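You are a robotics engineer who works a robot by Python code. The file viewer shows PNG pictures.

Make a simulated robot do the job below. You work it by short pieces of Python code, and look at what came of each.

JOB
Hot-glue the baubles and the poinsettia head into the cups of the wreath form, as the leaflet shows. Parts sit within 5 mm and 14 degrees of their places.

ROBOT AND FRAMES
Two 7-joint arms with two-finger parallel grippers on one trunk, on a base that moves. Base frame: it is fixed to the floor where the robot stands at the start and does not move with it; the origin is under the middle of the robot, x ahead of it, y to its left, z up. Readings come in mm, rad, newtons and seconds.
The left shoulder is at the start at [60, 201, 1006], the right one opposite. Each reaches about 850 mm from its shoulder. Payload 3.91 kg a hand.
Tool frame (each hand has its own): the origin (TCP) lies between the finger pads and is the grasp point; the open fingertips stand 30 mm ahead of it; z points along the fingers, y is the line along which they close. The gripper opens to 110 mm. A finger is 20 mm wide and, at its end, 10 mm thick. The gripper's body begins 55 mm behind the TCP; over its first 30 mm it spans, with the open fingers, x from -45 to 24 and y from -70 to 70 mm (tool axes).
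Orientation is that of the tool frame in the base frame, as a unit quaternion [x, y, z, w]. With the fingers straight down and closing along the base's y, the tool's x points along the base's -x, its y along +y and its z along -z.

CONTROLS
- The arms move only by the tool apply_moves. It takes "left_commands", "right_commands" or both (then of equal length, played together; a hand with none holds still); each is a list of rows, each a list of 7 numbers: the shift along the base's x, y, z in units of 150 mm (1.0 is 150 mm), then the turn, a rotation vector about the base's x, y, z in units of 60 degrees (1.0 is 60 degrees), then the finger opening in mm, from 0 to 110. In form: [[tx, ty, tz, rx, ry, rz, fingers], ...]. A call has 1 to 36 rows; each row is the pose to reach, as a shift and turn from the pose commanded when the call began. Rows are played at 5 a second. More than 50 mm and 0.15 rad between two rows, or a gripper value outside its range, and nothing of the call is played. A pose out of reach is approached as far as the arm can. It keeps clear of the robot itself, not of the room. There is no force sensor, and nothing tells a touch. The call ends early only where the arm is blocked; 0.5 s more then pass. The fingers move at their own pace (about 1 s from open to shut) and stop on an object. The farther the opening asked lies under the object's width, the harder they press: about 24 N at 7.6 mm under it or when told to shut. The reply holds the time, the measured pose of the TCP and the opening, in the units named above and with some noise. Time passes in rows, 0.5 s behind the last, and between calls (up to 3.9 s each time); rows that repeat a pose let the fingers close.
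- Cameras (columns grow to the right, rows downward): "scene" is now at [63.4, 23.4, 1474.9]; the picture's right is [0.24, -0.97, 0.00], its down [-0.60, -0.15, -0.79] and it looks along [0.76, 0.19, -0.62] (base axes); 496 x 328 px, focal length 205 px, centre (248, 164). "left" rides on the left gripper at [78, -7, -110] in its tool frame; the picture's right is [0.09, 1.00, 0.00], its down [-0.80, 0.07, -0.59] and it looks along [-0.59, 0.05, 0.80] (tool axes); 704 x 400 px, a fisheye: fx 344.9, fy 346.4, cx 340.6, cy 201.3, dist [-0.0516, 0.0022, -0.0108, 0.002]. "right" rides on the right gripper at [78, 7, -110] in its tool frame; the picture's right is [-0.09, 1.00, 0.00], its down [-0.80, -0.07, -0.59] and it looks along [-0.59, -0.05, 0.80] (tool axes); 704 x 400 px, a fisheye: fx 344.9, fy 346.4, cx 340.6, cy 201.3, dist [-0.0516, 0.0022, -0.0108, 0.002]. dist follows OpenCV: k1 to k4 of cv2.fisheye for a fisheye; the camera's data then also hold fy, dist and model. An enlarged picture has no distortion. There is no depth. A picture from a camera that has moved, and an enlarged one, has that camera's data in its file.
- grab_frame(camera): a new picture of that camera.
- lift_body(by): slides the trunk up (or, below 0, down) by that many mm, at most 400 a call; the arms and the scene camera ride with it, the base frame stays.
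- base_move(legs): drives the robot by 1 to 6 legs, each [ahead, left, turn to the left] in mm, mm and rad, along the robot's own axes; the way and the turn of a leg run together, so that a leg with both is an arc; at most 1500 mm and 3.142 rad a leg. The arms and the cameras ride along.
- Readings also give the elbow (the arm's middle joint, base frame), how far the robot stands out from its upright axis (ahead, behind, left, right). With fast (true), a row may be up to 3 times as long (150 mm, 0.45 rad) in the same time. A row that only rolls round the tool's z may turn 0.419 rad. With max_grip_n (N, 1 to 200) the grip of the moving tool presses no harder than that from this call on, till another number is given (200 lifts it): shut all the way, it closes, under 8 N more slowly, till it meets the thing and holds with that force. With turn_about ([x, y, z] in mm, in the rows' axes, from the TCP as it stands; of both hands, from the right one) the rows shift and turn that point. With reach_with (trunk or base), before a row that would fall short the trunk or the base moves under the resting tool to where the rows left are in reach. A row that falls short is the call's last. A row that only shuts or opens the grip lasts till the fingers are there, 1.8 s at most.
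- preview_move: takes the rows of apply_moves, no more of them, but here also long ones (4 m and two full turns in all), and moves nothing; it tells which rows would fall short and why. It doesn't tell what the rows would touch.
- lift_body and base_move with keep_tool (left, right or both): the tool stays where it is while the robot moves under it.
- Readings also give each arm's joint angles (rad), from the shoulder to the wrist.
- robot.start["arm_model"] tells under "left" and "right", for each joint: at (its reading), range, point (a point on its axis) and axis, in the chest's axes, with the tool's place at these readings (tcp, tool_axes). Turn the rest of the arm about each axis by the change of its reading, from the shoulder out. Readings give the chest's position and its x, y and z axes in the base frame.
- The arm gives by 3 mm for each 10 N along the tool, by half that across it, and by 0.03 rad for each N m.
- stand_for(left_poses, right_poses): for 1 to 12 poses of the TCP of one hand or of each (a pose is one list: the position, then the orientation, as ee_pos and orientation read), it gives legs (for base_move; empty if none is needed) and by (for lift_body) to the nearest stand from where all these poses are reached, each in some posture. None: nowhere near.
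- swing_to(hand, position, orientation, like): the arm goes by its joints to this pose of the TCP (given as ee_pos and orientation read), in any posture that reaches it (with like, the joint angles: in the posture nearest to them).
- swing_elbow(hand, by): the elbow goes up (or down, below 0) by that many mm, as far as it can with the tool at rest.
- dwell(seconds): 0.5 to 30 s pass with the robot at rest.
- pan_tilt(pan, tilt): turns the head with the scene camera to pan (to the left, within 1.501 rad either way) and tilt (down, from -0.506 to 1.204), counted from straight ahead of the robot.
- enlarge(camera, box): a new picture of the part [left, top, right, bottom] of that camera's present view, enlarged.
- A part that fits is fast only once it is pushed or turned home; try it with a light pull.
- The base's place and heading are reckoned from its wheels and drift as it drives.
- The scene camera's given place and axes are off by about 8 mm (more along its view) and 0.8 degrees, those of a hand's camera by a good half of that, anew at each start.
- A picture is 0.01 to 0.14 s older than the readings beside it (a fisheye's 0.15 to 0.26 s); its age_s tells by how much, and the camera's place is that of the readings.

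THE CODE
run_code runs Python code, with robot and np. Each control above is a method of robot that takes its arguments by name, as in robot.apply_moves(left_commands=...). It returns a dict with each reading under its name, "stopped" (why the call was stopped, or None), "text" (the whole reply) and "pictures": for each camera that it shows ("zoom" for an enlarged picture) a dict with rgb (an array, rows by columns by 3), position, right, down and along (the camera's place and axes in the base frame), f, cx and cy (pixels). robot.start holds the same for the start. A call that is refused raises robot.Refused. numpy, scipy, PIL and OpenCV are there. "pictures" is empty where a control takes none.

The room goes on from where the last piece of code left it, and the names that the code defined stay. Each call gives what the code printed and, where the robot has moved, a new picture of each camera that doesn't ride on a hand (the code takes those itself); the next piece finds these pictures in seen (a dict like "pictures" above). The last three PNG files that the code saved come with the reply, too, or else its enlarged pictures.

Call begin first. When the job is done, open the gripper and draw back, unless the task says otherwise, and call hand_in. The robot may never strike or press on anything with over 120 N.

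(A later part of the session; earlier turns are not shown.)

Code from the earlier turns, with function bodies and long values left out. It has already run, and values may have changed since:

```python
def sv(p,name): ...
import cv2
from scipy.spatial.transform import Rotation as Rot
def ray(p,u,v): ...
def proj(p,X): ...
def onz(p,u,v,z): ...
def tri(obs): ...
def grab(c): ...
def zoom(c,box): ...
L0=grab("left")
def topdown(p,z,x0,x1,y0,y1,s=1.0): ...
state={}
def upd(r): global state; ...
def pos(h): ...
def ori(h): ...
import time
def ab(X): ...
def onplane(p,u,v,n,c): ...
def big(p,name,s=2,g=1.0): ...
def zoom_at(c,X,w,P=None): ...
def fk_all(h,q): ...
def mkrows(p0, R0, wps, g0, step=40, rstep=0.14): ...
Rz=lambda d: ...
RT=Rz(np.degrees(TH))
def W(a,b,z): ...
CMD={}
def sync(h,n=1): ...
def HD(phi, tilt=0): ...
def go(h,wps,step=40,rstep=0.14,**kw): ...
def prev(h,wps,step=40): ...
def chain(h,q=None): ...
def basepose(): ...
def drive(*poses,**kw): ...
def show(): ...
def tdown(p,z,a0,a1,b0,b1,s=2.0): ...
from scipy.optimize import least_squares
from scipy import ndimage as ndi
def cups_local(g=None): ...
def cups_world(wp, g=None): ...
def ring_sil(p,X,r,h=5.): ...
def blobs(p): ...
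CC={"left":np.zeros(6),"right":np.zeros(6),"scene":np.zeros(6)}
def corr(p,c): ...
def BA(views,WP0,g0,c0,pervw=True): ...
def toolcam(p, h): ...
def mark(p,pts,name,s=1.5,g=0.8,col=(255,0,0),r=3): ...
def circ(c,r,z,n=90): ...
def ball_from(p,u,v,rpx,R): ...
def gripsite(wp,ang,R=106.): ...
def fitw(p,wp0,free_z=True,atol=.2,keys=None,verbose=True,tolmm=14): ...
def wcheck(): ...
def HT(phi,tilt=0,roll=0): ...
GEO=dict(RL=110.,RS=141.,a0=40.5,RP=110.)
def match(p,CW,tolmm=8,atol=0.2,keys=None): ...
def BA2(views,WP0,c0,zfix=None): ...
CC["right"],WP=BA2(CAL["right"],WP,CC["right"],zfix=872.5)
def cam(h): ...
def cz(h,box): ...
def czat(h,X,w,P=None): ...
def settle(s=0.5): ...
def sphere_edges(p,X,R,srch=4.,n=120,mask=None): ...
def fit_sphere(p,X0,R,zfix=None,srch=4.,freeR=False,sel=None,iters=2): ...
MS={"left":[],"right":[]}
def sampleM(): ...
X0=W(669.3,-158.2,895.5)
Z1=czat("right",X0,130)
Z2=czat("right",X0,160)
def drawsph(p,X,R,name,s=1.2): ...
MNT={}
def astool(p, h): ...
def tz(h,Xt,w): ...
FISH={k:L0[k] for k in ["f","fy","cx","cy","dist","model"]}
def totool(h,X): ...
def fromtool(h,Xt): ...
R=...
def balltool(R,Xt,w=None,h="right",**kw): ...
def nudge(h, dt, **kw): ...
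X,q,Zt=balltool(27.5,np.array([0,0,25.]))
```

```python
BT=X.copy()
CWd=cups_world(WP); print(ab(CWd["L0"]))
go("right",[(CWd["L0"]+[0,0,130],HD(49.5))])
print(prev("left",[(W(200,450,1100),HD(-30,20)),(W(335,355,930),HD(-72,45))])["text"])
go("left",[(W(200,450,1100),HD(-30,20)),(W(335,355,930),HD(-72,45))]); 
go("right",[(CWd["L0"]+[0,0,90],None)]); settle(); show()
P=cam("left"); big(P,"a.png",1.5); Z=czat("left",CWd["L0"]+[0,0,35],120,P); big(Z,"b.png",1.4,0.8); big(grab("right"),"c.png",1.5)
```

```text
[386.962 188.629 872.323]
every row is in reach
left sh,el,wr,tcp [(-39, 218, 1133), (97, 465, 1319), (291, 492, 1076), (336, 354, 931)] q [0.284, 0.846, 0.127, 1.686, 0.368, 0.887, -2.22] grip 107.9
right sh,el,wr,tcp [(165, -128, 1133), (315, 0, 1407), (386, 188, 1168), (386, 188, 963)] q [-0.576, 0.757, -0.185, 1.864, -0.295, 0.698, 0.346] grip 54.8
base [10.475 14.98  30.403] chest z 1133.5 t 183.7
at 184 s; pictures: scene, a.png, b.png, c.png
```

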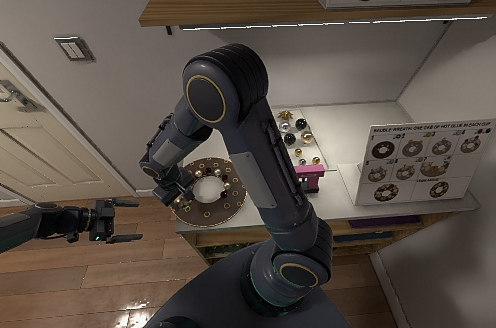

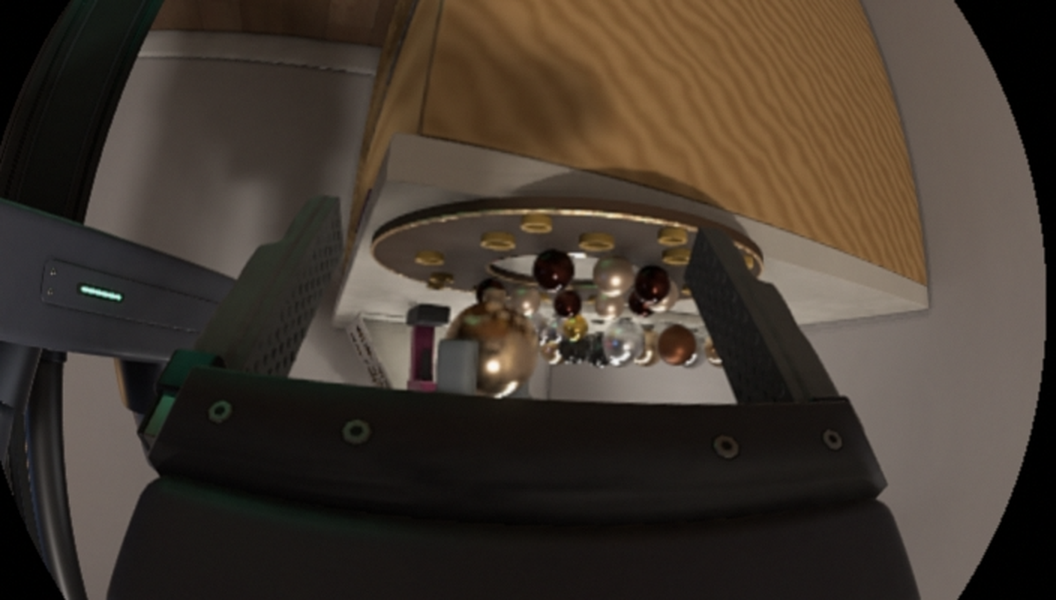

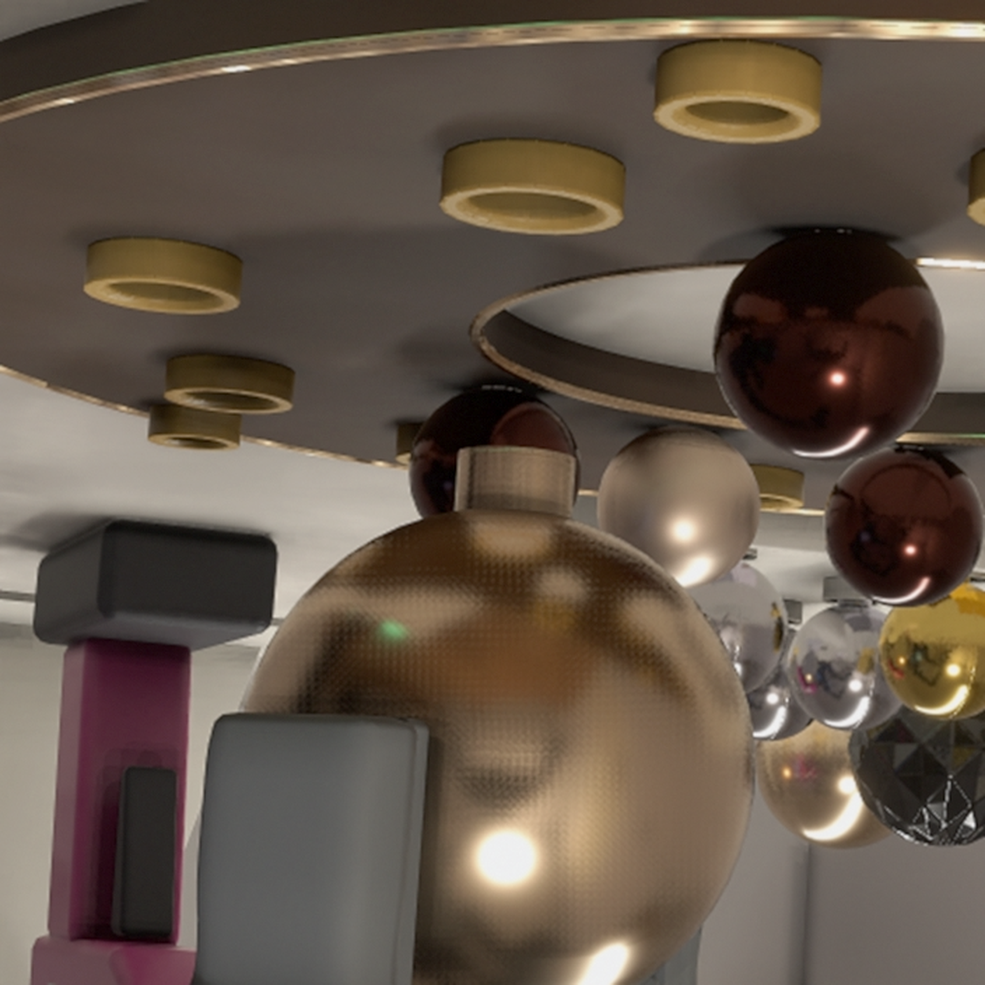

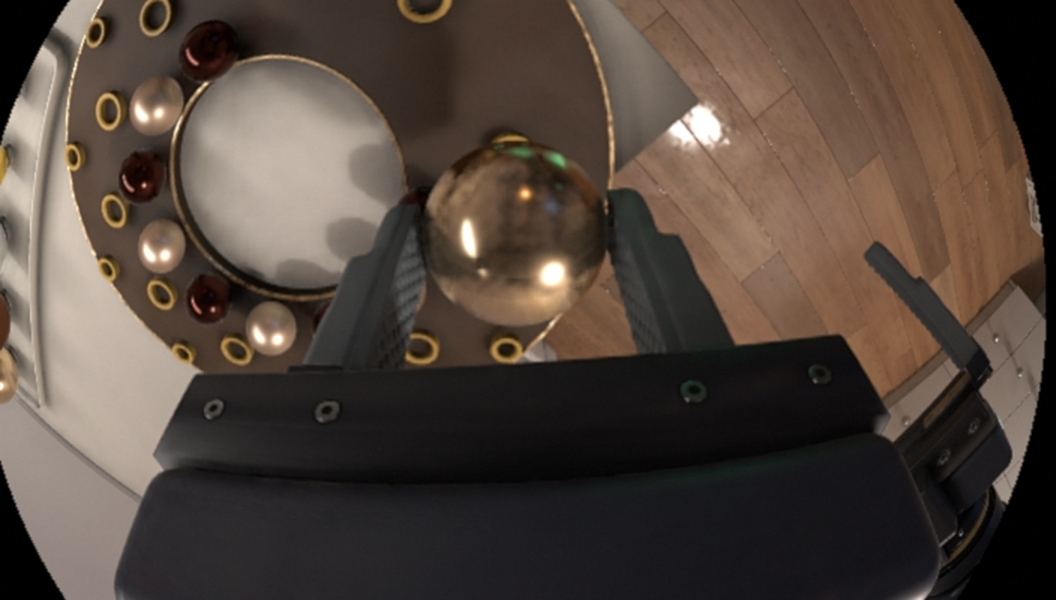

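```python
def ascmd(q,h):
    # tool-frame picture -> world frame assuming the hand is at its commanded position, with measured orientation
    R=CMD[h][1]; o=dict(q); o["position"]=R.apply(q["position"])+CMD[h][0]
    for k in ["right","down","along"]: o[k]=R.apply(q[k])
    return o
def views(h,boxes):
    out=[]
    for b in boxes:
        z=zoom(h,b) if b is not None else grab(h); t=astool(z,h); w=corr(z,CC[h])
        # keep measured axes, place camera by commanded TCP
        Rm=Rot.from_matrix(np.array([w["right"],w["down"],w["along"]]).T@np.array([t["right"],t["down"],t["along"]]))
        w["position"]=CMD[h][0]+Rm.apply(t["position"]); w["Rm"]=Rm; out.append(w)
    return out
def fitmulti(ps,wp0,tolmm=6,verbose=True,zs=3,ys=0.3):
    ob=[match(p,cups_world(wp0),atol=.25,tolmm=tolmm) for p in ps]
    def f(x):
        CW=cups_world(x); R=[(x[2]-wp0[2])/zs,(x[3]-wp0[3])/ys]
        for p,o in zip(ps,ob):
            for k,(uv,_) in o.items(): R+=list((proj(p,CW[k])-uv)/(0.2*p["f"]/345))
        return np.array(R)
    s=least_squares(f,wp0,loss="soft_l1")
    if verbose: print("wreath",s.x,[list(o) for o in ob],"rms",np.sqrt(np.mean(s.fun**2)).round(2))
    return s.x
seat=CWd["L0"]+[0,0,-3+34.5+24.7]
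for dz in [100,80,50,25,12,12,25,80,12]:
    go("right",[(seat+[0,0,dz],None)],step=20); settle()
    ps=views("right",[None]); w=fitmulti(ps,WP,verbose=False); c=cups_world(w)["L0"]
    ballw=CMD["right"][0]+ps[0]["Rm"].apply(BT)
    print(dz,"ball-cup",ab(ballw-c),"yaw",w[3].round(2),list(match(ps[0],cups_world(w))),"meas",ab(pos("right")-CMD["right"][0]))
P=cam("left"); Z=czat("left",CWd["L0"]+[0,0,20],67,P); big(Z,"b.png",1.2,0.8); big(ps[0],"a.png",1.5)
```

```text
100 ball-cup [ -0.638  -0.337 131.799] yaw 0.61 ['L0', 'L6', 'L7'] meas [-0.362 -1.324  0.777]
80 ball-cup [ -1.814  -1.347 111.361] yaw 0.47 ['L5', 'L6', 'L7'] meas [-1.054  0.18  -0.423]
50 ball-cup [-0.327 -0.402 81.651] yaw 0.54 ['L6', 'L7'] meas [-0.032 -0.162  0.077]
25 ball-cup [-0.379 -0.382 56.652] yaw 0.54 [] meas [0.062 0.413 0.377]
12 ball-cup [-0.364 -0.378 43.651] yaw 0.54 [] meas [-0.051 -0.802 -0.623]
12 ball-cup [-0.363 -0.374 43.651] yaw 0.54 [] meas [-0.062 -0.661 -0.523]
25 ball-cup [-0.419 -0.376 56.652] yaw 0.54 [] meas [-0.39  -0.12   0.577]
80 ball-cup [ -0.316  -1.004 112.271] yaw 0.36 ['L6', 'L7'] meas [ 0.197 -0.356  1.177]
12 ball-cup [-0.405 -0.383 43.652] yaw 0.54 [] meas [ 0.848 -0.515  0.277]
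at 195 s; pictures: scene, b.png, a.png
```

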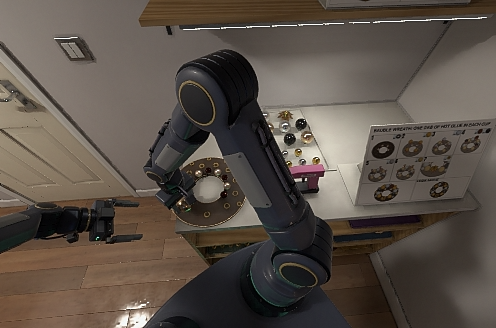

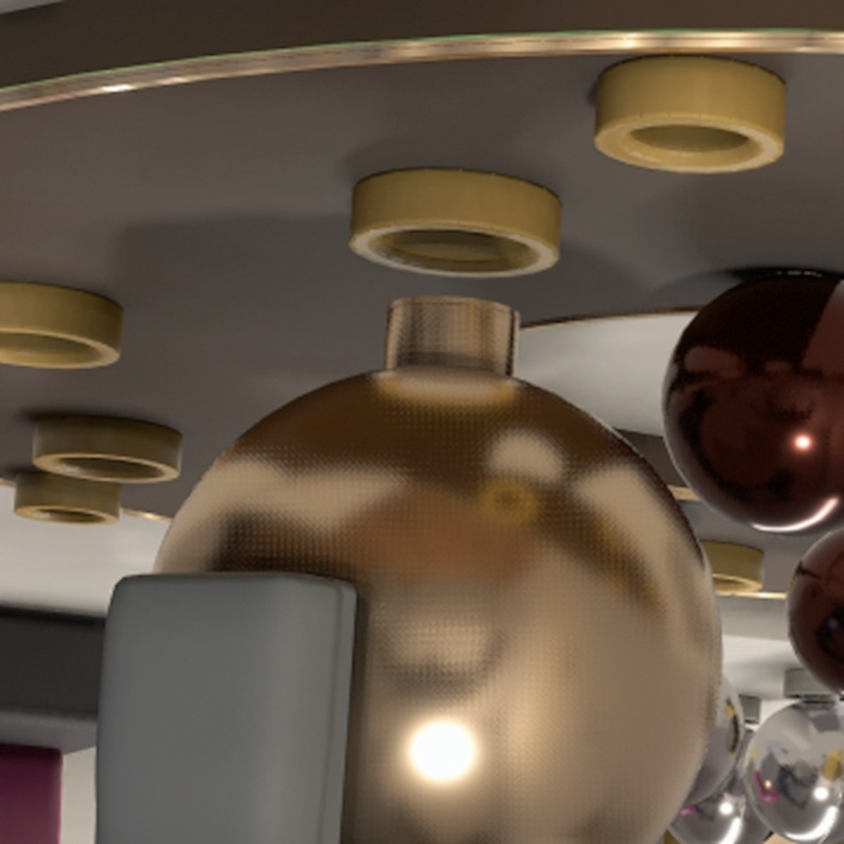

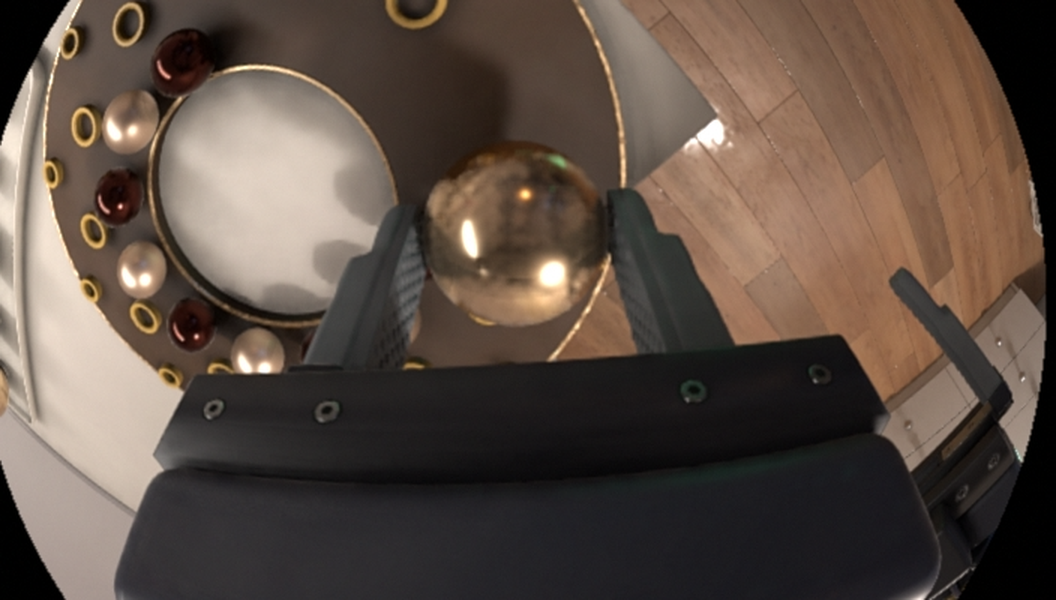

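```python
go("right",[(seat+[0,0,90],None)])
MV=[]
for (a,b,z,ph) in [(560,130,1000,10),(490,200,1000,80),(500,50,1000,-45)]:
    go("right",[(W(a,b,z),HD(ph))]); settle()
    ps=views("right",[[150,0,350,200],[330,0,530,200],[100,100,300,300],[400,100,600,300]]); w=fitmulti(ps,WP,ys=2); MV.append((ps,w))
big(MV[0][0][0],"a.png",1.2); big(MV[0][0][1],"b.png",1.2)
def inner_local(i,R=73.5,z=13.5): t=np.radians(56+31*i); return np.array([-R*np.cos(t),R*np.sin(t),z])
def w2w(wp,v): return RT.apply(Rz(wp[3]).apply(v)+np.array(wp[:3]))
def w2l(wp,X): return Rz(-wp[3]).apply(RT.inv().apply(X)-np.array(wp[:3]))
for ps,w in MV:
    for p in ps:
        for i in range(9):
            X0=w2w(w,inner_local(i)); u,v=proj(p,X0)
            if 70<u<634 and 70<v<634:
                X,R,q=fit_sphere(p,X0,14,freeR=True,srch=3); l=w2l(w,X)
                if q>0.75: print(i,"R",np.hypot(*l[:2]).round(2),"ang",(np.degrees(np.arctan2(l[1],-l[0]))%360-56-31*i).round(2),"z",l[2].round(2),round(q,2))
```

```text
wreath [471.002 119.254 872.323   0.542] [['S5'], [], ['S5'], []] rms 0.16
wreath [471.516 118.397 872.323   0.542] [[], ['L1'], [], ['L1']] rms 0.06
wreath [471.722 119.147 871.967   0.565] [['S7', 'S8'], [], ['S7'], []] rms 0.06
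5 R 74.35 ang 0.25 z 7.79 0.94
6 R 74.4 ang 0.29 z 8.1 0.95
2 R 74.06 ang -0.16 z 8.35 0.86
3 R 74.17 ang -0.04 z 8.04 0.97
2 R 74.31 ang -0.13 z 8.45 0.82
3 R 74.44 ang -0.02 z 7.77 0.94
4 R 74.25 ang 0.02 z 8.02 0.83
0 R 74.51 ang -0.06 z 7.43 0.93
1 R 74.41 ang -0.01 z 8.0 0.97
7 R 74.41 ang -0.03 z 7.85 0.97
8 R 74.49 ang -0.02 z 7.4 0.86
3 R 74.32 ang -0.27 z 8.11 0.98
4 R 74.2 ang -0.22 z 8.09 0.86
5 R 74.17 ang -0.1 z 8.28 1.0
at 205 s; pictures: scene, a.png, b.png
```

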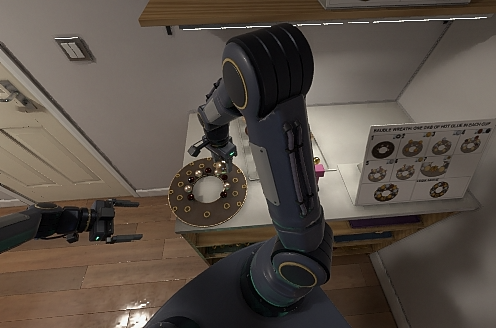

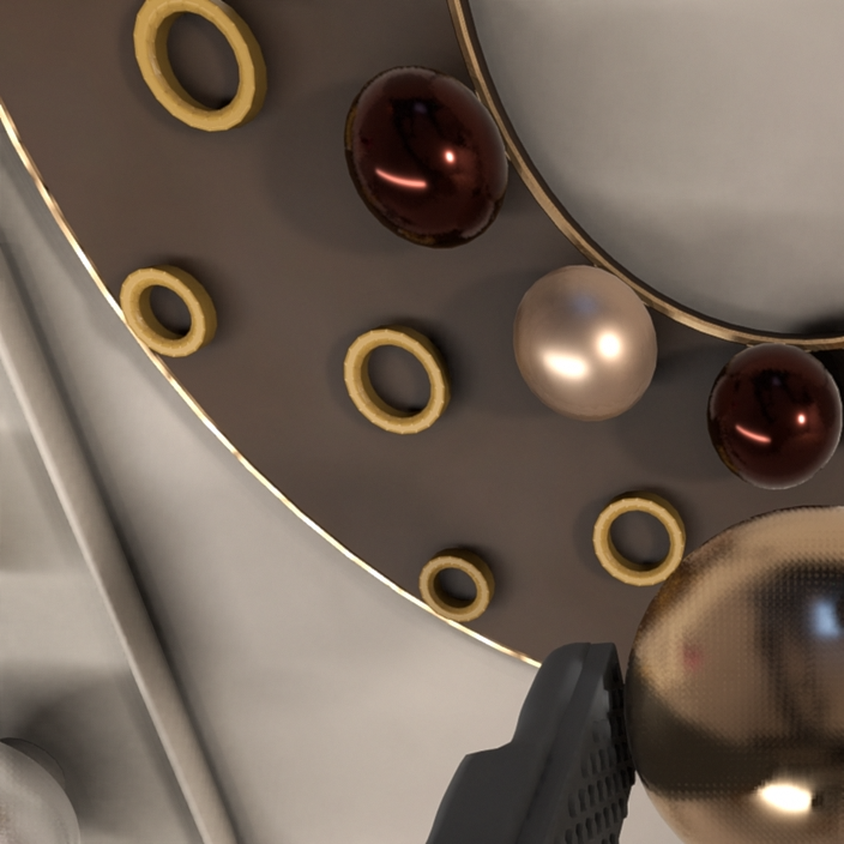

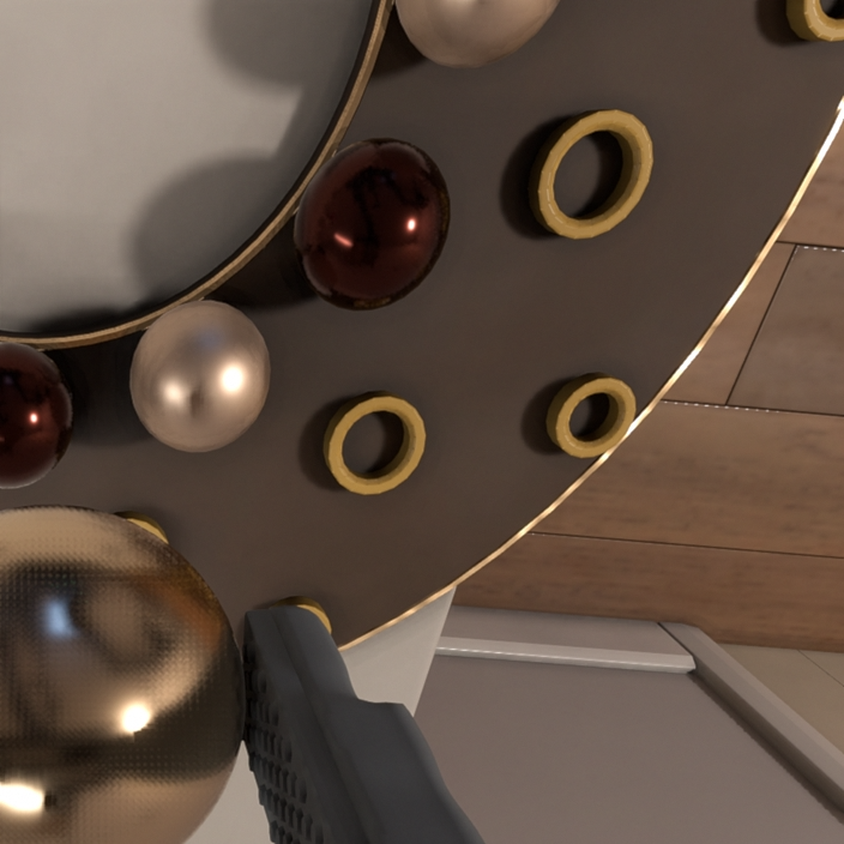

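```python
MOD=dict(roL=10.4,riL=7.4,roS=8.6,riS=5.0,Rb=13.85,rb=74.3,zb=10.8,zt=3.0)
PLACED={}   # cup -> (local centre, radius)
CL=cups_local(GEO)
def wmat(wp): return (RT*Rz(wp[3])).as_matrix(),W(*wp[:3])
def spheres_local(M=None):
    M=M or MOD
    S=[(inner_local(i,M["rb"],M["zb"]),M["Rb"]) for i in range(9)]
    return S+[v for k,v in PLACED.items()]
def model_pts(oc,M=None,skip=()):
    # oc camera centre in wreath frame; returns points, outward normals, kind(0 ring,1 sphere), id
    M=M or MOD; P=[];N=[];K=[];ID=[]
    for j,(k,c) in enumerate(CL.items()):
        if k in PLACED or k in skip: continue
        ro,ri=(M["roS"],M["riS"]) if k[0]=="S" else (M["roL"],M["riL"]); a0=np.arctan2(c[1]-oc[1],c[0]-oc[0])
        t=a0+np.radians(np.linspace(-85,85,16)); u=np.stack([np.cos(t),np.sin(t),0*t],-1)
        P+=[c+u*ro+[0,0,M["zt"]],c-u*ri+[0,0,M["zt"]-0.5]]; N+=[u,u]; K+=[0]*32; ID+=[j]*32
    for j,(c,R) in enumerate(spheres_local(M)):
        if R<=0: continue
        d=c-oc; D=np.linalg.norm(d); d=d/D; e1=np.cross(d,[0.01,0.02,1]); e1/=np.linalg.norm(e1); e2=np.cross(d,e1); n=32 if R<20 else 48
        t=np.linspace(0,2*np.pi,n,endpoint=False); u=np.cos(t)[:,None]*e1+np.sin(t)[:,None]*e2; s=R/D
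        nn=u*np.sqrt(1-s*s)-d*s; P.append(c+R*nn); N.append(nn); K+=[1]*n; ID+=[100+j]*n
    return np.vstack(P),np.vstack(N),np.array(K),np.array(ID)
def hit_sph(o,P,c,R):
    d=P-o; L=np.linalg.norm(d,axis=1); d=d/L[:,None]; t=d@(c-o); return (np.linalg.norm(o+d*t[:,None]-c,axis=1)<R)&(t<L-1)
def hit_box(o,P,lo,hi):
    d=P-o; d=np.where(np.abs(d)<1e-9,1e-9,d); t0=(np.array(lo)-o)/d; t1=(np.array(hi)-o)/d
    tn=np.minimum(t0,t1).max(1); tf=np.maximum(t0,t1).min(1); return (tn<tf)&(tn<1)&(tf>0)
def visible(p,wp,P,ID,held=None):
    Rw,tw=wmat(wp); oc=Rw.T@(p["position"]-tw); ok=np.ones(len(P),bool)
    for j,(c,R) in enumerate(spheres_local()): ok&=~(hit_sph(oc,P,c,abs(R)+0.8)&(ID!=100+j))
    Pw=P@Rw.T+tw; uv=proj(p,Pw); H,Wd=p["rgb"].shape[:2]; m=12 if not p.get("model") else 4
    d=Pw-p["position"]; cs=d@p["along"]/np.linalg.norm(d,axis=1)
    ok&=(uv[:,0]>m)&(uv[:,0]<Wd-m)&(uv[:,1]>m)&(uv[:,1]<H-m)&(cs>0.58)
    if "Rm" in p:
        Pt=p["Rm"].inv().apply(Pw-p["tcp"]); ot=p["Rm"].inv().apply(p["position"]-p["tcp"]); g=p["gw"]/2
        for s in (1,-1):
            for z0,z1,th in [(5,32,12),(-60,8,21)]:
                ys=sorted([s*(g-1.5),s*(g+th)]); ok&=~hit_box(ot,Pt,[-12,ys[0],z0],[12,ys[1],z1])
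        ok&=~hit_box(ot,Pt,[-45,-80,-100],[26,80,-53])
        if p.get("held") is not None: ok&=~hit_sph(ot,Pt,p["held"][0],p["held"][1]+1.5)
    return ok
def find_edges(p,wp,srch,skip=(),M=None):
    Rw,tw=wmat(wp); oc=Rw.T@(p["position"]-tw); P,N,K,ID=model_pts(oc,M,skip); ok=visible(p,wp,P,ID); idx=np.where(ok)[0]
    if len(idx)==0: return None
    Pw=P[idx]@Rw.T+tw; Nw=N[idx]@Rw.T; uv=proj(p,Pw); tg=np.cross(Nw,np.where(K[idx,None]==0,[0,0,1.],Pw-p["position"])); tg/=np.linalg.norm(tg,axis=1)[:,None]
    tv=proj(p,Pw+tg*0.1)-uv; nv=np.stack([tv[:,1],-tv[:,0]],-1); nv/=np.linalg.norm(nv,axis=1)[:,None]; nv*=np.sign(((proj(p,Pw+Nw*0.1)-uv)*nv).sum(1))[:,None]
    sc=p["f"]/np.linalg.norm(Pw-p["position"],axis=1)/(1 if p.get("model") else ((Pw-p["position"])@p["along"]/np.linalg.norm(Pw-p["position"],axis=1)))
    if "_b" not in p: p["_b"]=cv2.GaussianBlur(p["rgb"].astype(np.float32),(0,0),0.6 if p.get("model") else 1.0)
    m=41; s=np.linspace(-srch,srch,m); q=uv[:,None,:]+nv[:,None,:]*(s[None,:,None]*sc[:,None,None]); dl=nv[:,None,:]*0.7
    sm=lambda q: cv2.remap(p["_b"],q[...,0].astype(np.float32),q[...,1].astype(np.float32),cv2.INTER_CUBIC)
    A=sm(q-dl); B=sm(q+dl); dI=A-B
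    g=np.where(K[idx,None]==0,np.maximum(0,dI@np.array([0.3,1.0,-0.8]))*1.6,np.linalg.norm(dI,axis=2)/1.2)
    return dict(idx=idx,uv=uv,nv=nv,sc=sc,s=s,g=g,K=K[idx],ID=ID[idx],Pw=Pw,oc=oc,P=P[idx])
def track(ps,wp0,srch=3.,skip=(),zs=1.5,ys=0.25,verbose=True,ret=False):
    wp=np.array(wp0,float)
    # coarse vote over shift
    Es=[(p,find_edges(p,wp,srch*1.3,skip)) for p in ps]; Es=[(p,E) for p,E in Es if E]
    gr=np.arange(-srch,srch+.01,srch/10); DA,DB,DZ=np.meshgrid(gr,gr,np.linspace(-1.5,1.5,5)*min(1,zs),indexing="ij"); D=np.stack([DA,DB,DZ],-1).reshape(-1,3); S=np.zeros(len(D))
    for p,E in Es:
        J=np.stack([((proj(p,E["Pw"]+W(*e))-E["uv"])*E["nv"]).sum(1)/E["sc"] for e in np.eye(3)],-1)
        gg=ndi.gaussian_filter1d(np.sqrt(np.minimum(E["g"],40)),max(0.5,0.2/(E["s"][1]-E["s"][0])),axis=1); gg-=gg.mean(1,keepdims=True)
        k=np.clip(np.round((D@J.T-E["s"][0])/(E["s"][1]-E["s"][0])).astype(int),0,len(E["s"])-1); S+=gg[np.arange(len(J))[None,:],k].sum(1)
    wp[:3]+=D[np.argmax(S)]
    for sr in [1.0,0.6]:
        obs=[]
        for p in ps:
            E=find_edges(p,wp,sr,skip)
            if not E: continue
            j=np.argmax(E["g"],1); ar=np.arange(len(j)); gm=E["g"][ar,j]; good=(j>1)&(j<39)&(gm>4)
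            obs.append((p,E["P"][good],(E["uv"]+E["nv"]*(E["s"][j]*E["sc"])[:,None])[good],E["nv"][good],E["sc"][good],np.minimum(1,gm[good]/12),E["ID"][good],len(j)))
        def f(x):
            Rw,tw=wmat(x); return np.concatenate([((proj(p,P@Rw.T+tw)-uv)*nv).sum(1)/sc*w/(0.3 if p.get("model") else 0.15) for p,P,uv,nv,sc,w,_,_ in obs]+[[(x[2]-wp0[2])/zs*3,(x[3]-wp0[3])/ys*3]])
        s=least_squares(f,wp,loss="soft_l1"); wp=s.x
    n=sum(len(o[1]) for o in obs); nt=sum(o[7] for o in obs); rms=np.sqrt(np.mean(s.fun[:-2]**2)) if n else 9
    if verbose: print("track",wp,"n %d/%d rms %.2f"%(n,nt,rms))
    return (wp,obs,n/max(nt,1),n,rms) if ret else wp
HELD={"right":(BT,27.5),"left":None}
def views(h,boxes):
    out=[]
    for b in boxes:
        z=zoom(h,b) if b is not None else grab(h); t=astool(z,h); w=corr(z,CC[h])
        Rm=Rot.from_matrix(np.array([w["right"],w["down"],w["along"]]).T@np.array([t["right"],t["down"],t["along"]]))
        w["position"]=CMD[h][0]+Rm.apply(t["position"]); w["Rm"]=Rm; w["tcp"]=CMD[h][0].copy(); w["gw"]=state[h+"_grip_width"]; w["held"]=HELD[h]; w["toolcam"]=t; out.append(w)
    return out
def drawtrack(p,wp,name,s=1.3,skip=()):
    E=find_edges(p,wp,1,skip); return mark(p,E["Pw"] if E else [],name,s,0.8,col=(0,255,0),r=1)
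for (ps,w),(a,b,z,ph) in zip(MV,[(560,130,1000,10),(490,200,1000,80),(500,50,1000,-45)]):
    for p in ps: p["tcp"]=W(a,b,z); p["gw"]=55; p["held"]=(BT,27.5)
    t0=time.time(); w,obs,*_=track(ps,WP,zs=4,ys=2,ret=True); print(time.time()-t0)
    Rw,tw=wmat(w)
    for lab,sel in [("L",lambda I:(I<10)|(I==19)),("S",lambda I:(I>=10)&(I<19)),("ball",lambda I:I>=100)]:
        e=np.concatenate([(((uv-proj(p,P@Rw.T+tw))*nv).sum(1)/sc)[sel(I)] for p,P,uv,nv,sc,_,I,_ in obs]); print(lab,len(e),np.median(e).round(2),e.std().round(2))
drawtrack(ps[0],w,"a.png"); drawtrack(ps[1],w,"b.png");
```

```text
track [470.765 119.188 870.588   0.543] n 495/540 rms 1.40
0.25344276428222656
L 205 0.11 0.14
S 127 -0.08 0.25
ball 163 0.03 0.21
track [471.433 118.494 870.079   0.541] n 501/531 rms 1.40
0.3042619228363037
L 206 0.11 0.14
S 143 -0.07 0.25
ball 152 0.05 0.19
track [471.453 119.205 869.947   0.698] n 537/562 rms 1.35
0.3217763900756836
L 187 0.11 0.14
S 145 -0.11 0.22
ball 205 0.09 0.18
at 205 s; pictures: a.png, b.png
```

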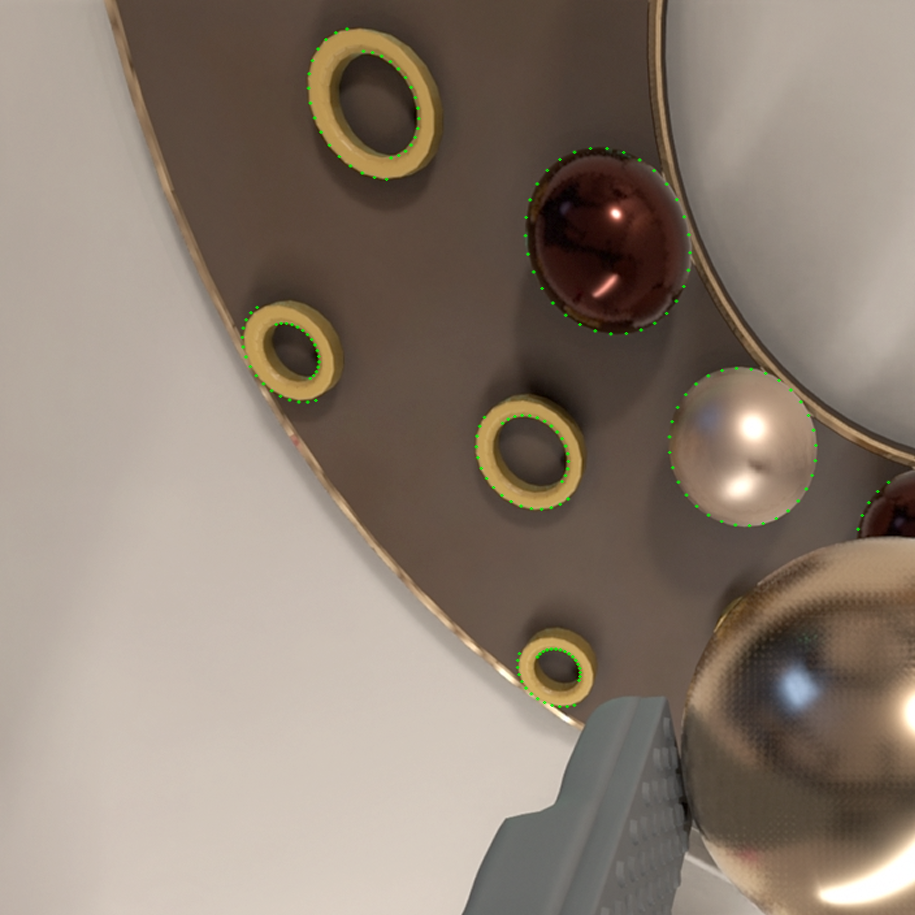

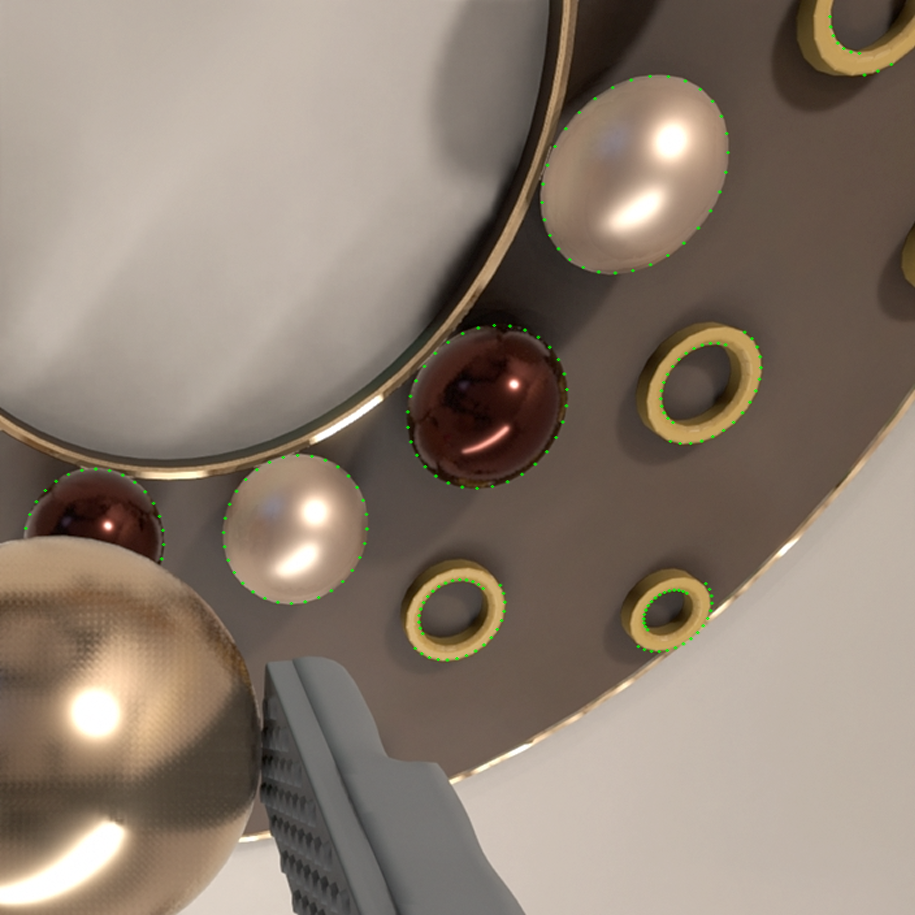

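```python
for (a,b,z,ph) in [(540,118,1120,20),(520,118,1060,20),(471,118,945,20),(480,110,945,-50),(465,125,945,80)]:
    if z<1000: go("right",[(W(a,b,1000),HD(ph))])
    go("right",[(W(a,b,z),HD(ph))]); settle()
    ps=views("right",[[120,0,340,220],[340,0,560,220]]+([[60,90,280,310],[400,90,620,310]] if z<1000 else [])); w=track(ps,WP+[0,0,-1,0],zs=4,ys=2); MV.append((ps,w))
    if z<1000: go("right",[(W(a,b,1000),None)])
```

```text
track [471.405 118.98  869.937   0.576] n 531/584 rms 1.49
track [471.177 118.798 870.176   0.626] n 511/564 rms 1.46
track [471.034 118.495 870.175   0.562] n 690/745 rms 1.38
track [471.834 119.683 870.887   0.512] n 635/654 rms 1.43
track [471.003 118.244 870.007   0.488] n 548/582 rms 1.37
at 223 s; pictures: scene, 394_zoom.png, 395_zoom.png, 396_zoom.png
```

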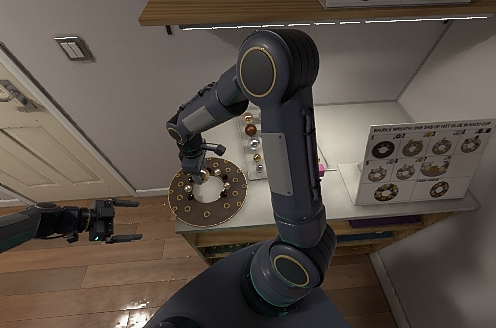

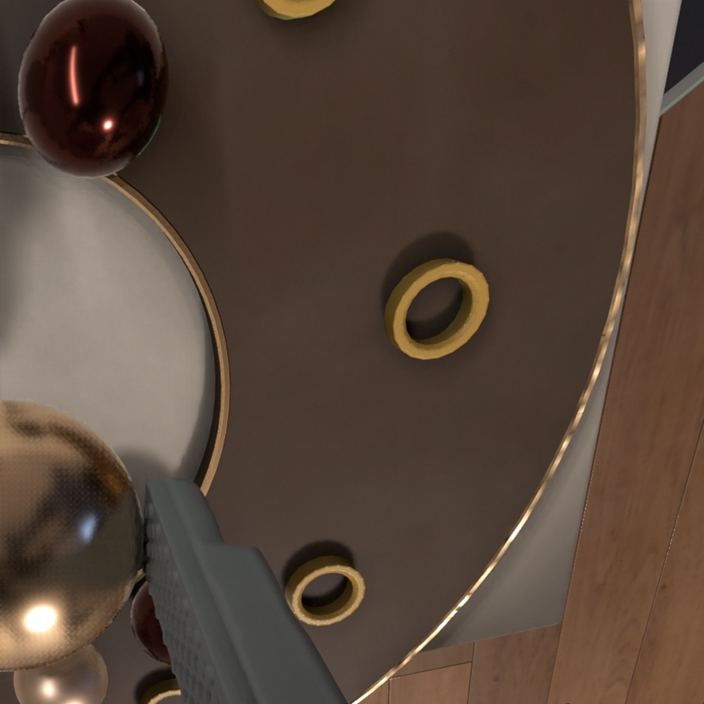

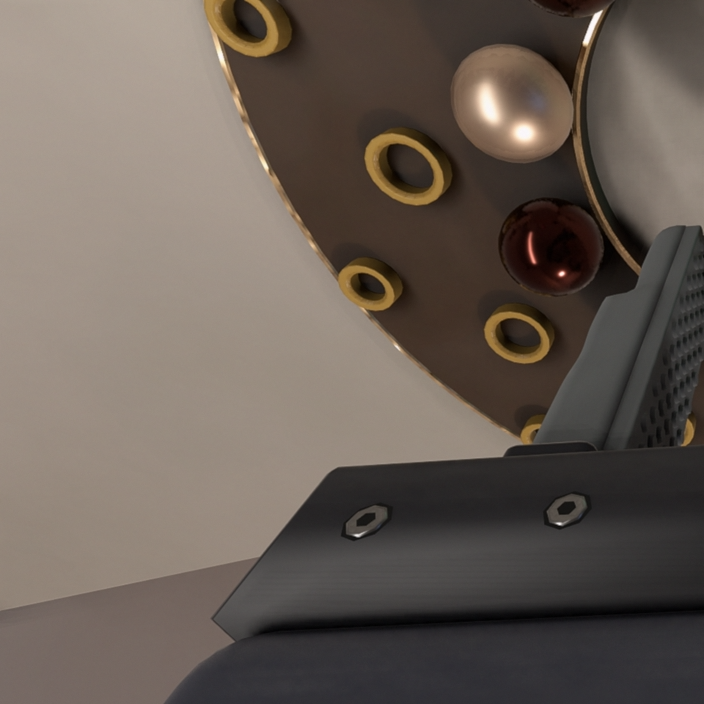

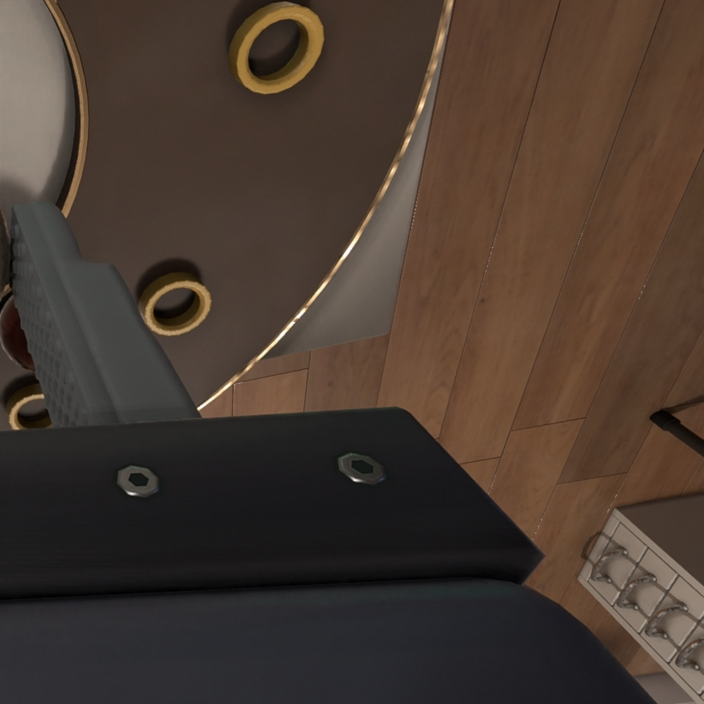

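```python
keys=["roL","riL","roS","riS","Rb","rb","zb"]
for rep in range(2):
    data=[]; wps=[]
    for vi,(ps,w) in enumerate(MV):
        w=track(ps,np.r_[w[:2],870.2,0.55],zs=4,ys=2,verbose=False); wps.append(w)
        for p in ps:
            E=find_edges(p,w,0.7)
            if not E: continue
            j=np.argmax(E["g"],1); gm=E["g"][np.arange(len(j)),j]; gd=(j>1)&(j<39)&(gm>7)
            data.append((vi,p,E["oc"],E["idx"][gd],(E["uv"]+E["nv"]*(E["s"][j]*E["sc"])[:,None])[gd],E["nv"][gd],E["sc"][gd]))
    def f(x):
        global CL
        M=dict(MOD); M.update(dict(zip(keys,x[:7]))); CL=cups_local(dict(GEO,RS=x[7],RP=x[8],a0=x[9])); R=[]
        for vi,p,oc,idx,uv,nv,sc in data:
            Rw,tw=wmat(x[10+4*vi:14+4*vi]); P=model_pts(oc,M)[0][idx]; R.append(((proj(p,P@Rw.T+tw)-uv)*nv).sum(1)/sc/0.1)
        return np.concatenate(R)
    s=least_squares(f,np.r_[[MOD[k] for k in keys],GEO["RS"],GEO["RP"],GEO["a0"],np.concatenate(wps)],loss="soft_l1",max_nfev=6)
    MOD.update(dict(zip(keys,s.x[:7]))); GEO.update(RS=s.x[7],RP=s.x[8],a0=s.x[9]); CL=cups_local(GEO); print(s.x[:10],np.sqrt(np.mean(s.fun**2)))
print(s.x[10:].reshape(-1,4)); WP=s.x[10:].reshape(-1,4).mean(0); print(WP)
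```

```text
[ 10.325   7.264   8.16    5.081  13.884  73.997  11.198 140.96  109.996  40.483] 1.7649285832087107
[ 10.335   7.257   8.147   5.071  13.893  73.966  11.254 140.952 109.993  40.477] 1.5196977375083331
[[470.798 119.179 870.689   0.541]
 [471.467 118.501 870.235   0.548]
 [471.435 119.137 870.151   0.707]
 [471.406 118.951 870.272   0.587]
 [471.17  118.742 870.456   0.629]
 [470.972 118.476 870.323   0.556]
 [471.806 119.76  871.034   0.517]
 [470.993 118.103 870.092   0.507]]
[471.256 118.856 870.406   0.574]
at 223 s; pictures: none, as the robot has not moved
```

```python
BOX2=[[120,0,340,220],[340,0,560,220]]
def cupw(k,wp=None): return w2w(WP if wp is None else wp,CL[k])
def measure(k,boxes=BOX2,wp0=None,srch=2.5,h="right",quiet=False):
    ps=views(h,boxes); w,obs,fr,n,rms=track(ps,WP if wp0 is None else wp0,srch=srch,verbose=False,ret=True,skip=SKIP)
    e=CMD[h][0]+ps[0]["Rm"].apply(HELD[h][0])-cupw(k,w)
    if not quiet: print("  part-cup",ab(e),"wp",w,"n",n,"frac %.2f rms %.2f"%(fr,rms))
    return e,w,ps,(n,fr,rms)
SKIP=set()
HL=31.5
tgt=cupw("L0")+[0,0,HL]; Rh=HD(49.5); tcp=tgt-Rh.apply(BT)
go("right",[(tcp+[0,0,80],Rh)]); e,w,ps,_=measure("L0"); measure("L0",[None])
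go("right",[(tcp+[-e[0],-e[1],10],None)],step=25); e,w,ps,_=measure("L0"); measure("L0",[None]); settle(); measure("L0")
drawtrack(ps[0],w,"a.png",1.0)
go("right",[(CMD["right"][0]+[-e[0],-e[1],-1],None)]); e,w,ps,_=measure("L0")
go("right",[(CMD["right"][0]+[0,0,-(e[2]-HL)+3],None)],step=3); e,w,ps,_=measure("L0")
P=cam("left"); Z=czat("left",cupw("L0")+[0,0,20],67,P); big(Z,"b.png",1.,0.8)
for i in range(5):
    go("right",[(CMD["right"][0]+[0,0,-1],None)]); e,w,ps,_=measure("L0"); print(CMD["right"][0][2]-w[2]-BT[2],balltool(27.5,BT)[0])
Z=czat("left",cupw("L0")+[0,0,20],67,P); big(Z,"c.png",1.,0.8)
```

```text
part-cup [ -0.293   0.578 112.008] wp [470.958 117.573 869.899   0.114] n 387 frac 0.90 rms 1.03
  part-cup [ -0.328   1.132 111.732] wp [471.003 117.031 870.175   0.122] n 376 frac 0.78 rms 0.80
  part-cup [-0.245  0.25  42.034] wp [471.719 117.926 869.873   0.524] n 97 frac 0.92 rms 1.16
  part-cup [-0.322  0.469 41.995] wp [471.722 117.618 869.912   0.463] n 254 frac 0.83 rms 0.88
  part-cup [ 0.47   0.323 40.599] wp [471.136 118.097 871.307   0.651] n 91 frac 0.93 rms 1.07
  part-cup [ 0.18   0.458 41.154] wp [471.66  117.708 869.753   0.649] n 89 frac 0.91 rms 1.07
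LAG right [-0.752 -0.19   4.598] 0.004995853503810131
  part-cup [ 0.042  0.569 37.384] wp [471.762 117.455 866.869   0.585] n 84 frac 0.93 rms 1.13
LAG right [-0.852  0.21   5.198] 0.0021069373100872455
  part-cup [ 0.505  0.961 36.526] wp [471.378 117.207 866.727   0.655] n 57 frac 0.66 rms 1.21
36.52608189571814 [-1.993  0.602 31.862]
LAG right [-0.652  1.21   4.398] 0.0021069373100872455
  part-cup [ 0.552  0.758 35.368] wp [471.241 117.425 866.885   0.629] n 53 frac 0.63 rms 1.61
35.367959516480745 [-1.372  0.441 30.638]
LAG right [ 0.348 -0.09   3.998] 0.0021069373100872455
  part-cup [ 0.266  0.743 34.736] wp [471.455 117.318 866.517   0.55 ] n 55 frac 0.65 rms 1.22
34.73594089382315 [-0.249  0.123 27.788]
LAG right [-0.352  0.31   5.098] 0.0021069373100872455
  part-cup [ 0.224  0.756 33.368] wp [471.421 117.21  866.884   0.499] n 52 frac 0.66 rms 1.19
33.36842633734833 [ 0.991 -0.013 25.185]
LAG right [-0.352  1.21   4.998] 0.0021069373100872455
  part-cup [ 0.574  1.19  32.857] wp [471.267 117.009 866.396   0.643] n 50 frac 0.65 rms 1.10
32.8570823161912 [-1.645  0.645 28.39 ]
at 230 s; pictures: scene, a.png, b.png, c.png
```

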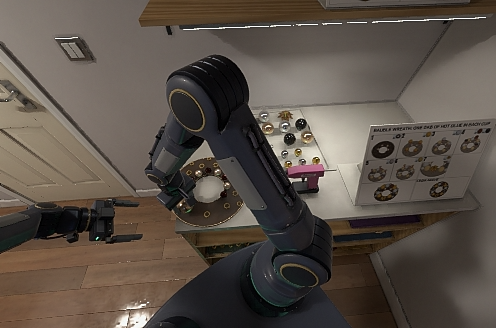

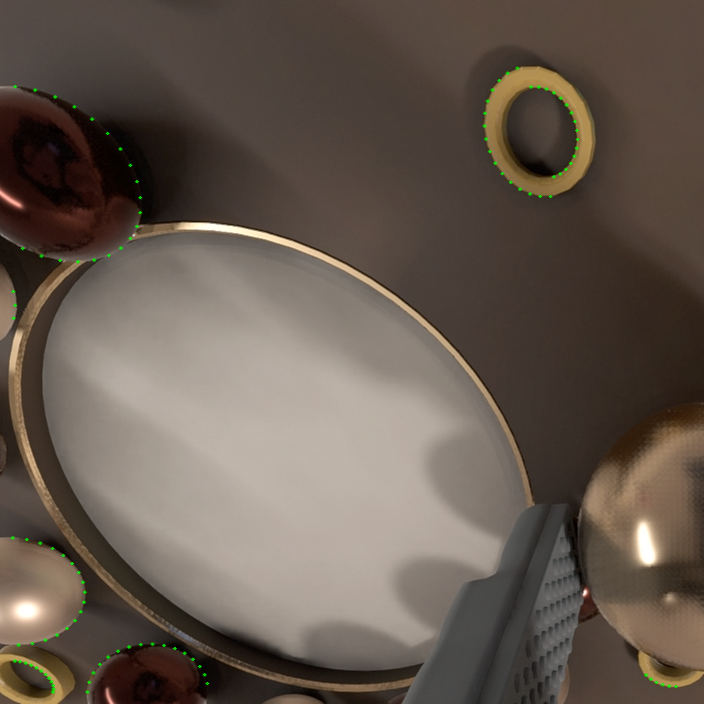

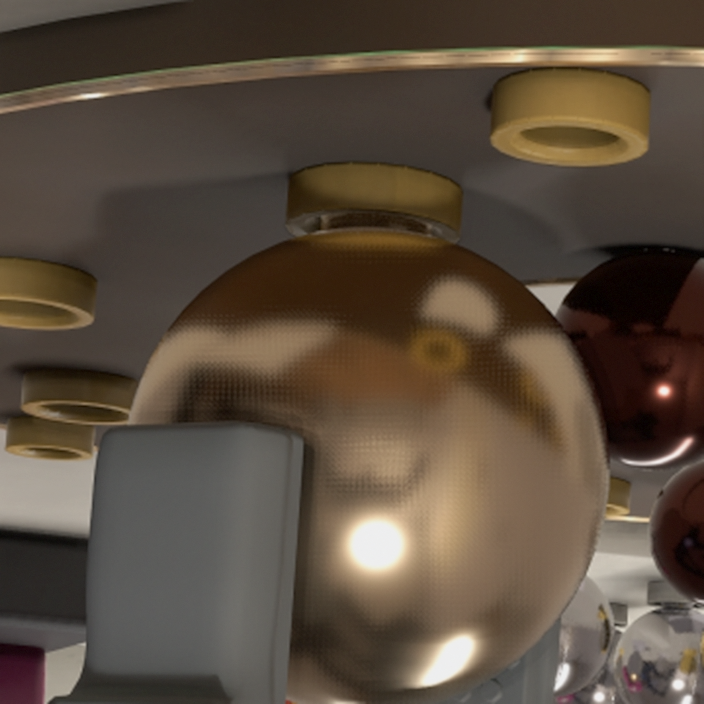

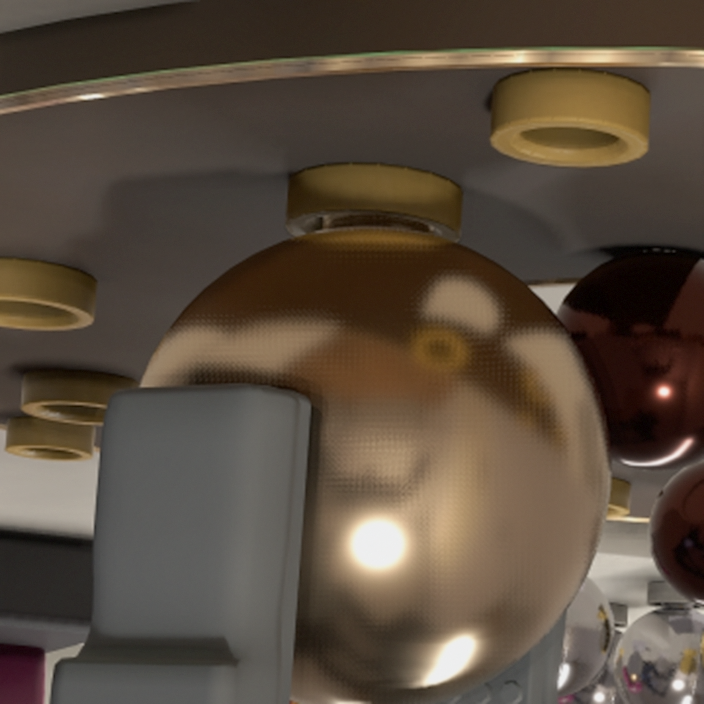

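```python
go("right",[(CMD["right"][0]+[0,0,4],None)],step=2); settle(); print(ab(pos("right")-CMD["right"][0]),state["right_grip_width"],state["chest position"])
for g0 in [20,25]:
    X,q,Zt=balltool(27.5,np.array([0.5+(25-g0)*0.1,0,g0])); print(X,q)
drawsph(Zt,X,27.5,"a.png")
HELD["right"]=(X,27.5); e,w,ps,_=measure("L0",BOX2+[[60,90,280,310]])
P=cam("left"); Z=czat("left",cupw("L0")+[0,0,20],67,P); Xl,_,ql=fit_sphere(Z,cupw("L0")+[0,0,33],27.5,srch=6); print(ab(Xl),ql,ab(cupw("L0",w)))
Z.pop("Rm",None); wl=track([Z],WP,srch=4,zs=4); print("left cam: ball-cup",ab(Xl-cupw("L0",wl))); drawtrack(Z,wl,"b.png")
```

```text
[1.788 0.332 1.398] 54.9 [-0.8, 19.3, 1134.0]
[-0.068  0.173 25.419] 0.7666666666666667
[ 1.118  0.003 23.498] 0.7833333333333333
  part-cup [ 0.226  0.33  33.809] wp [471.027 117.192 870.495   0.52 ] n 219 frac 0.90 rms 0.99
[388.048 195.436 905.016] 0.6416666666666667 [386.708 187.835 870.495]
track [475.609 114.296 870.871   0.714] n 101/257 rms 1.27
left cam: ball-cup [-3.004 10.783 34.145]
at 231 s; pictures: scene, a.png, b.png
```

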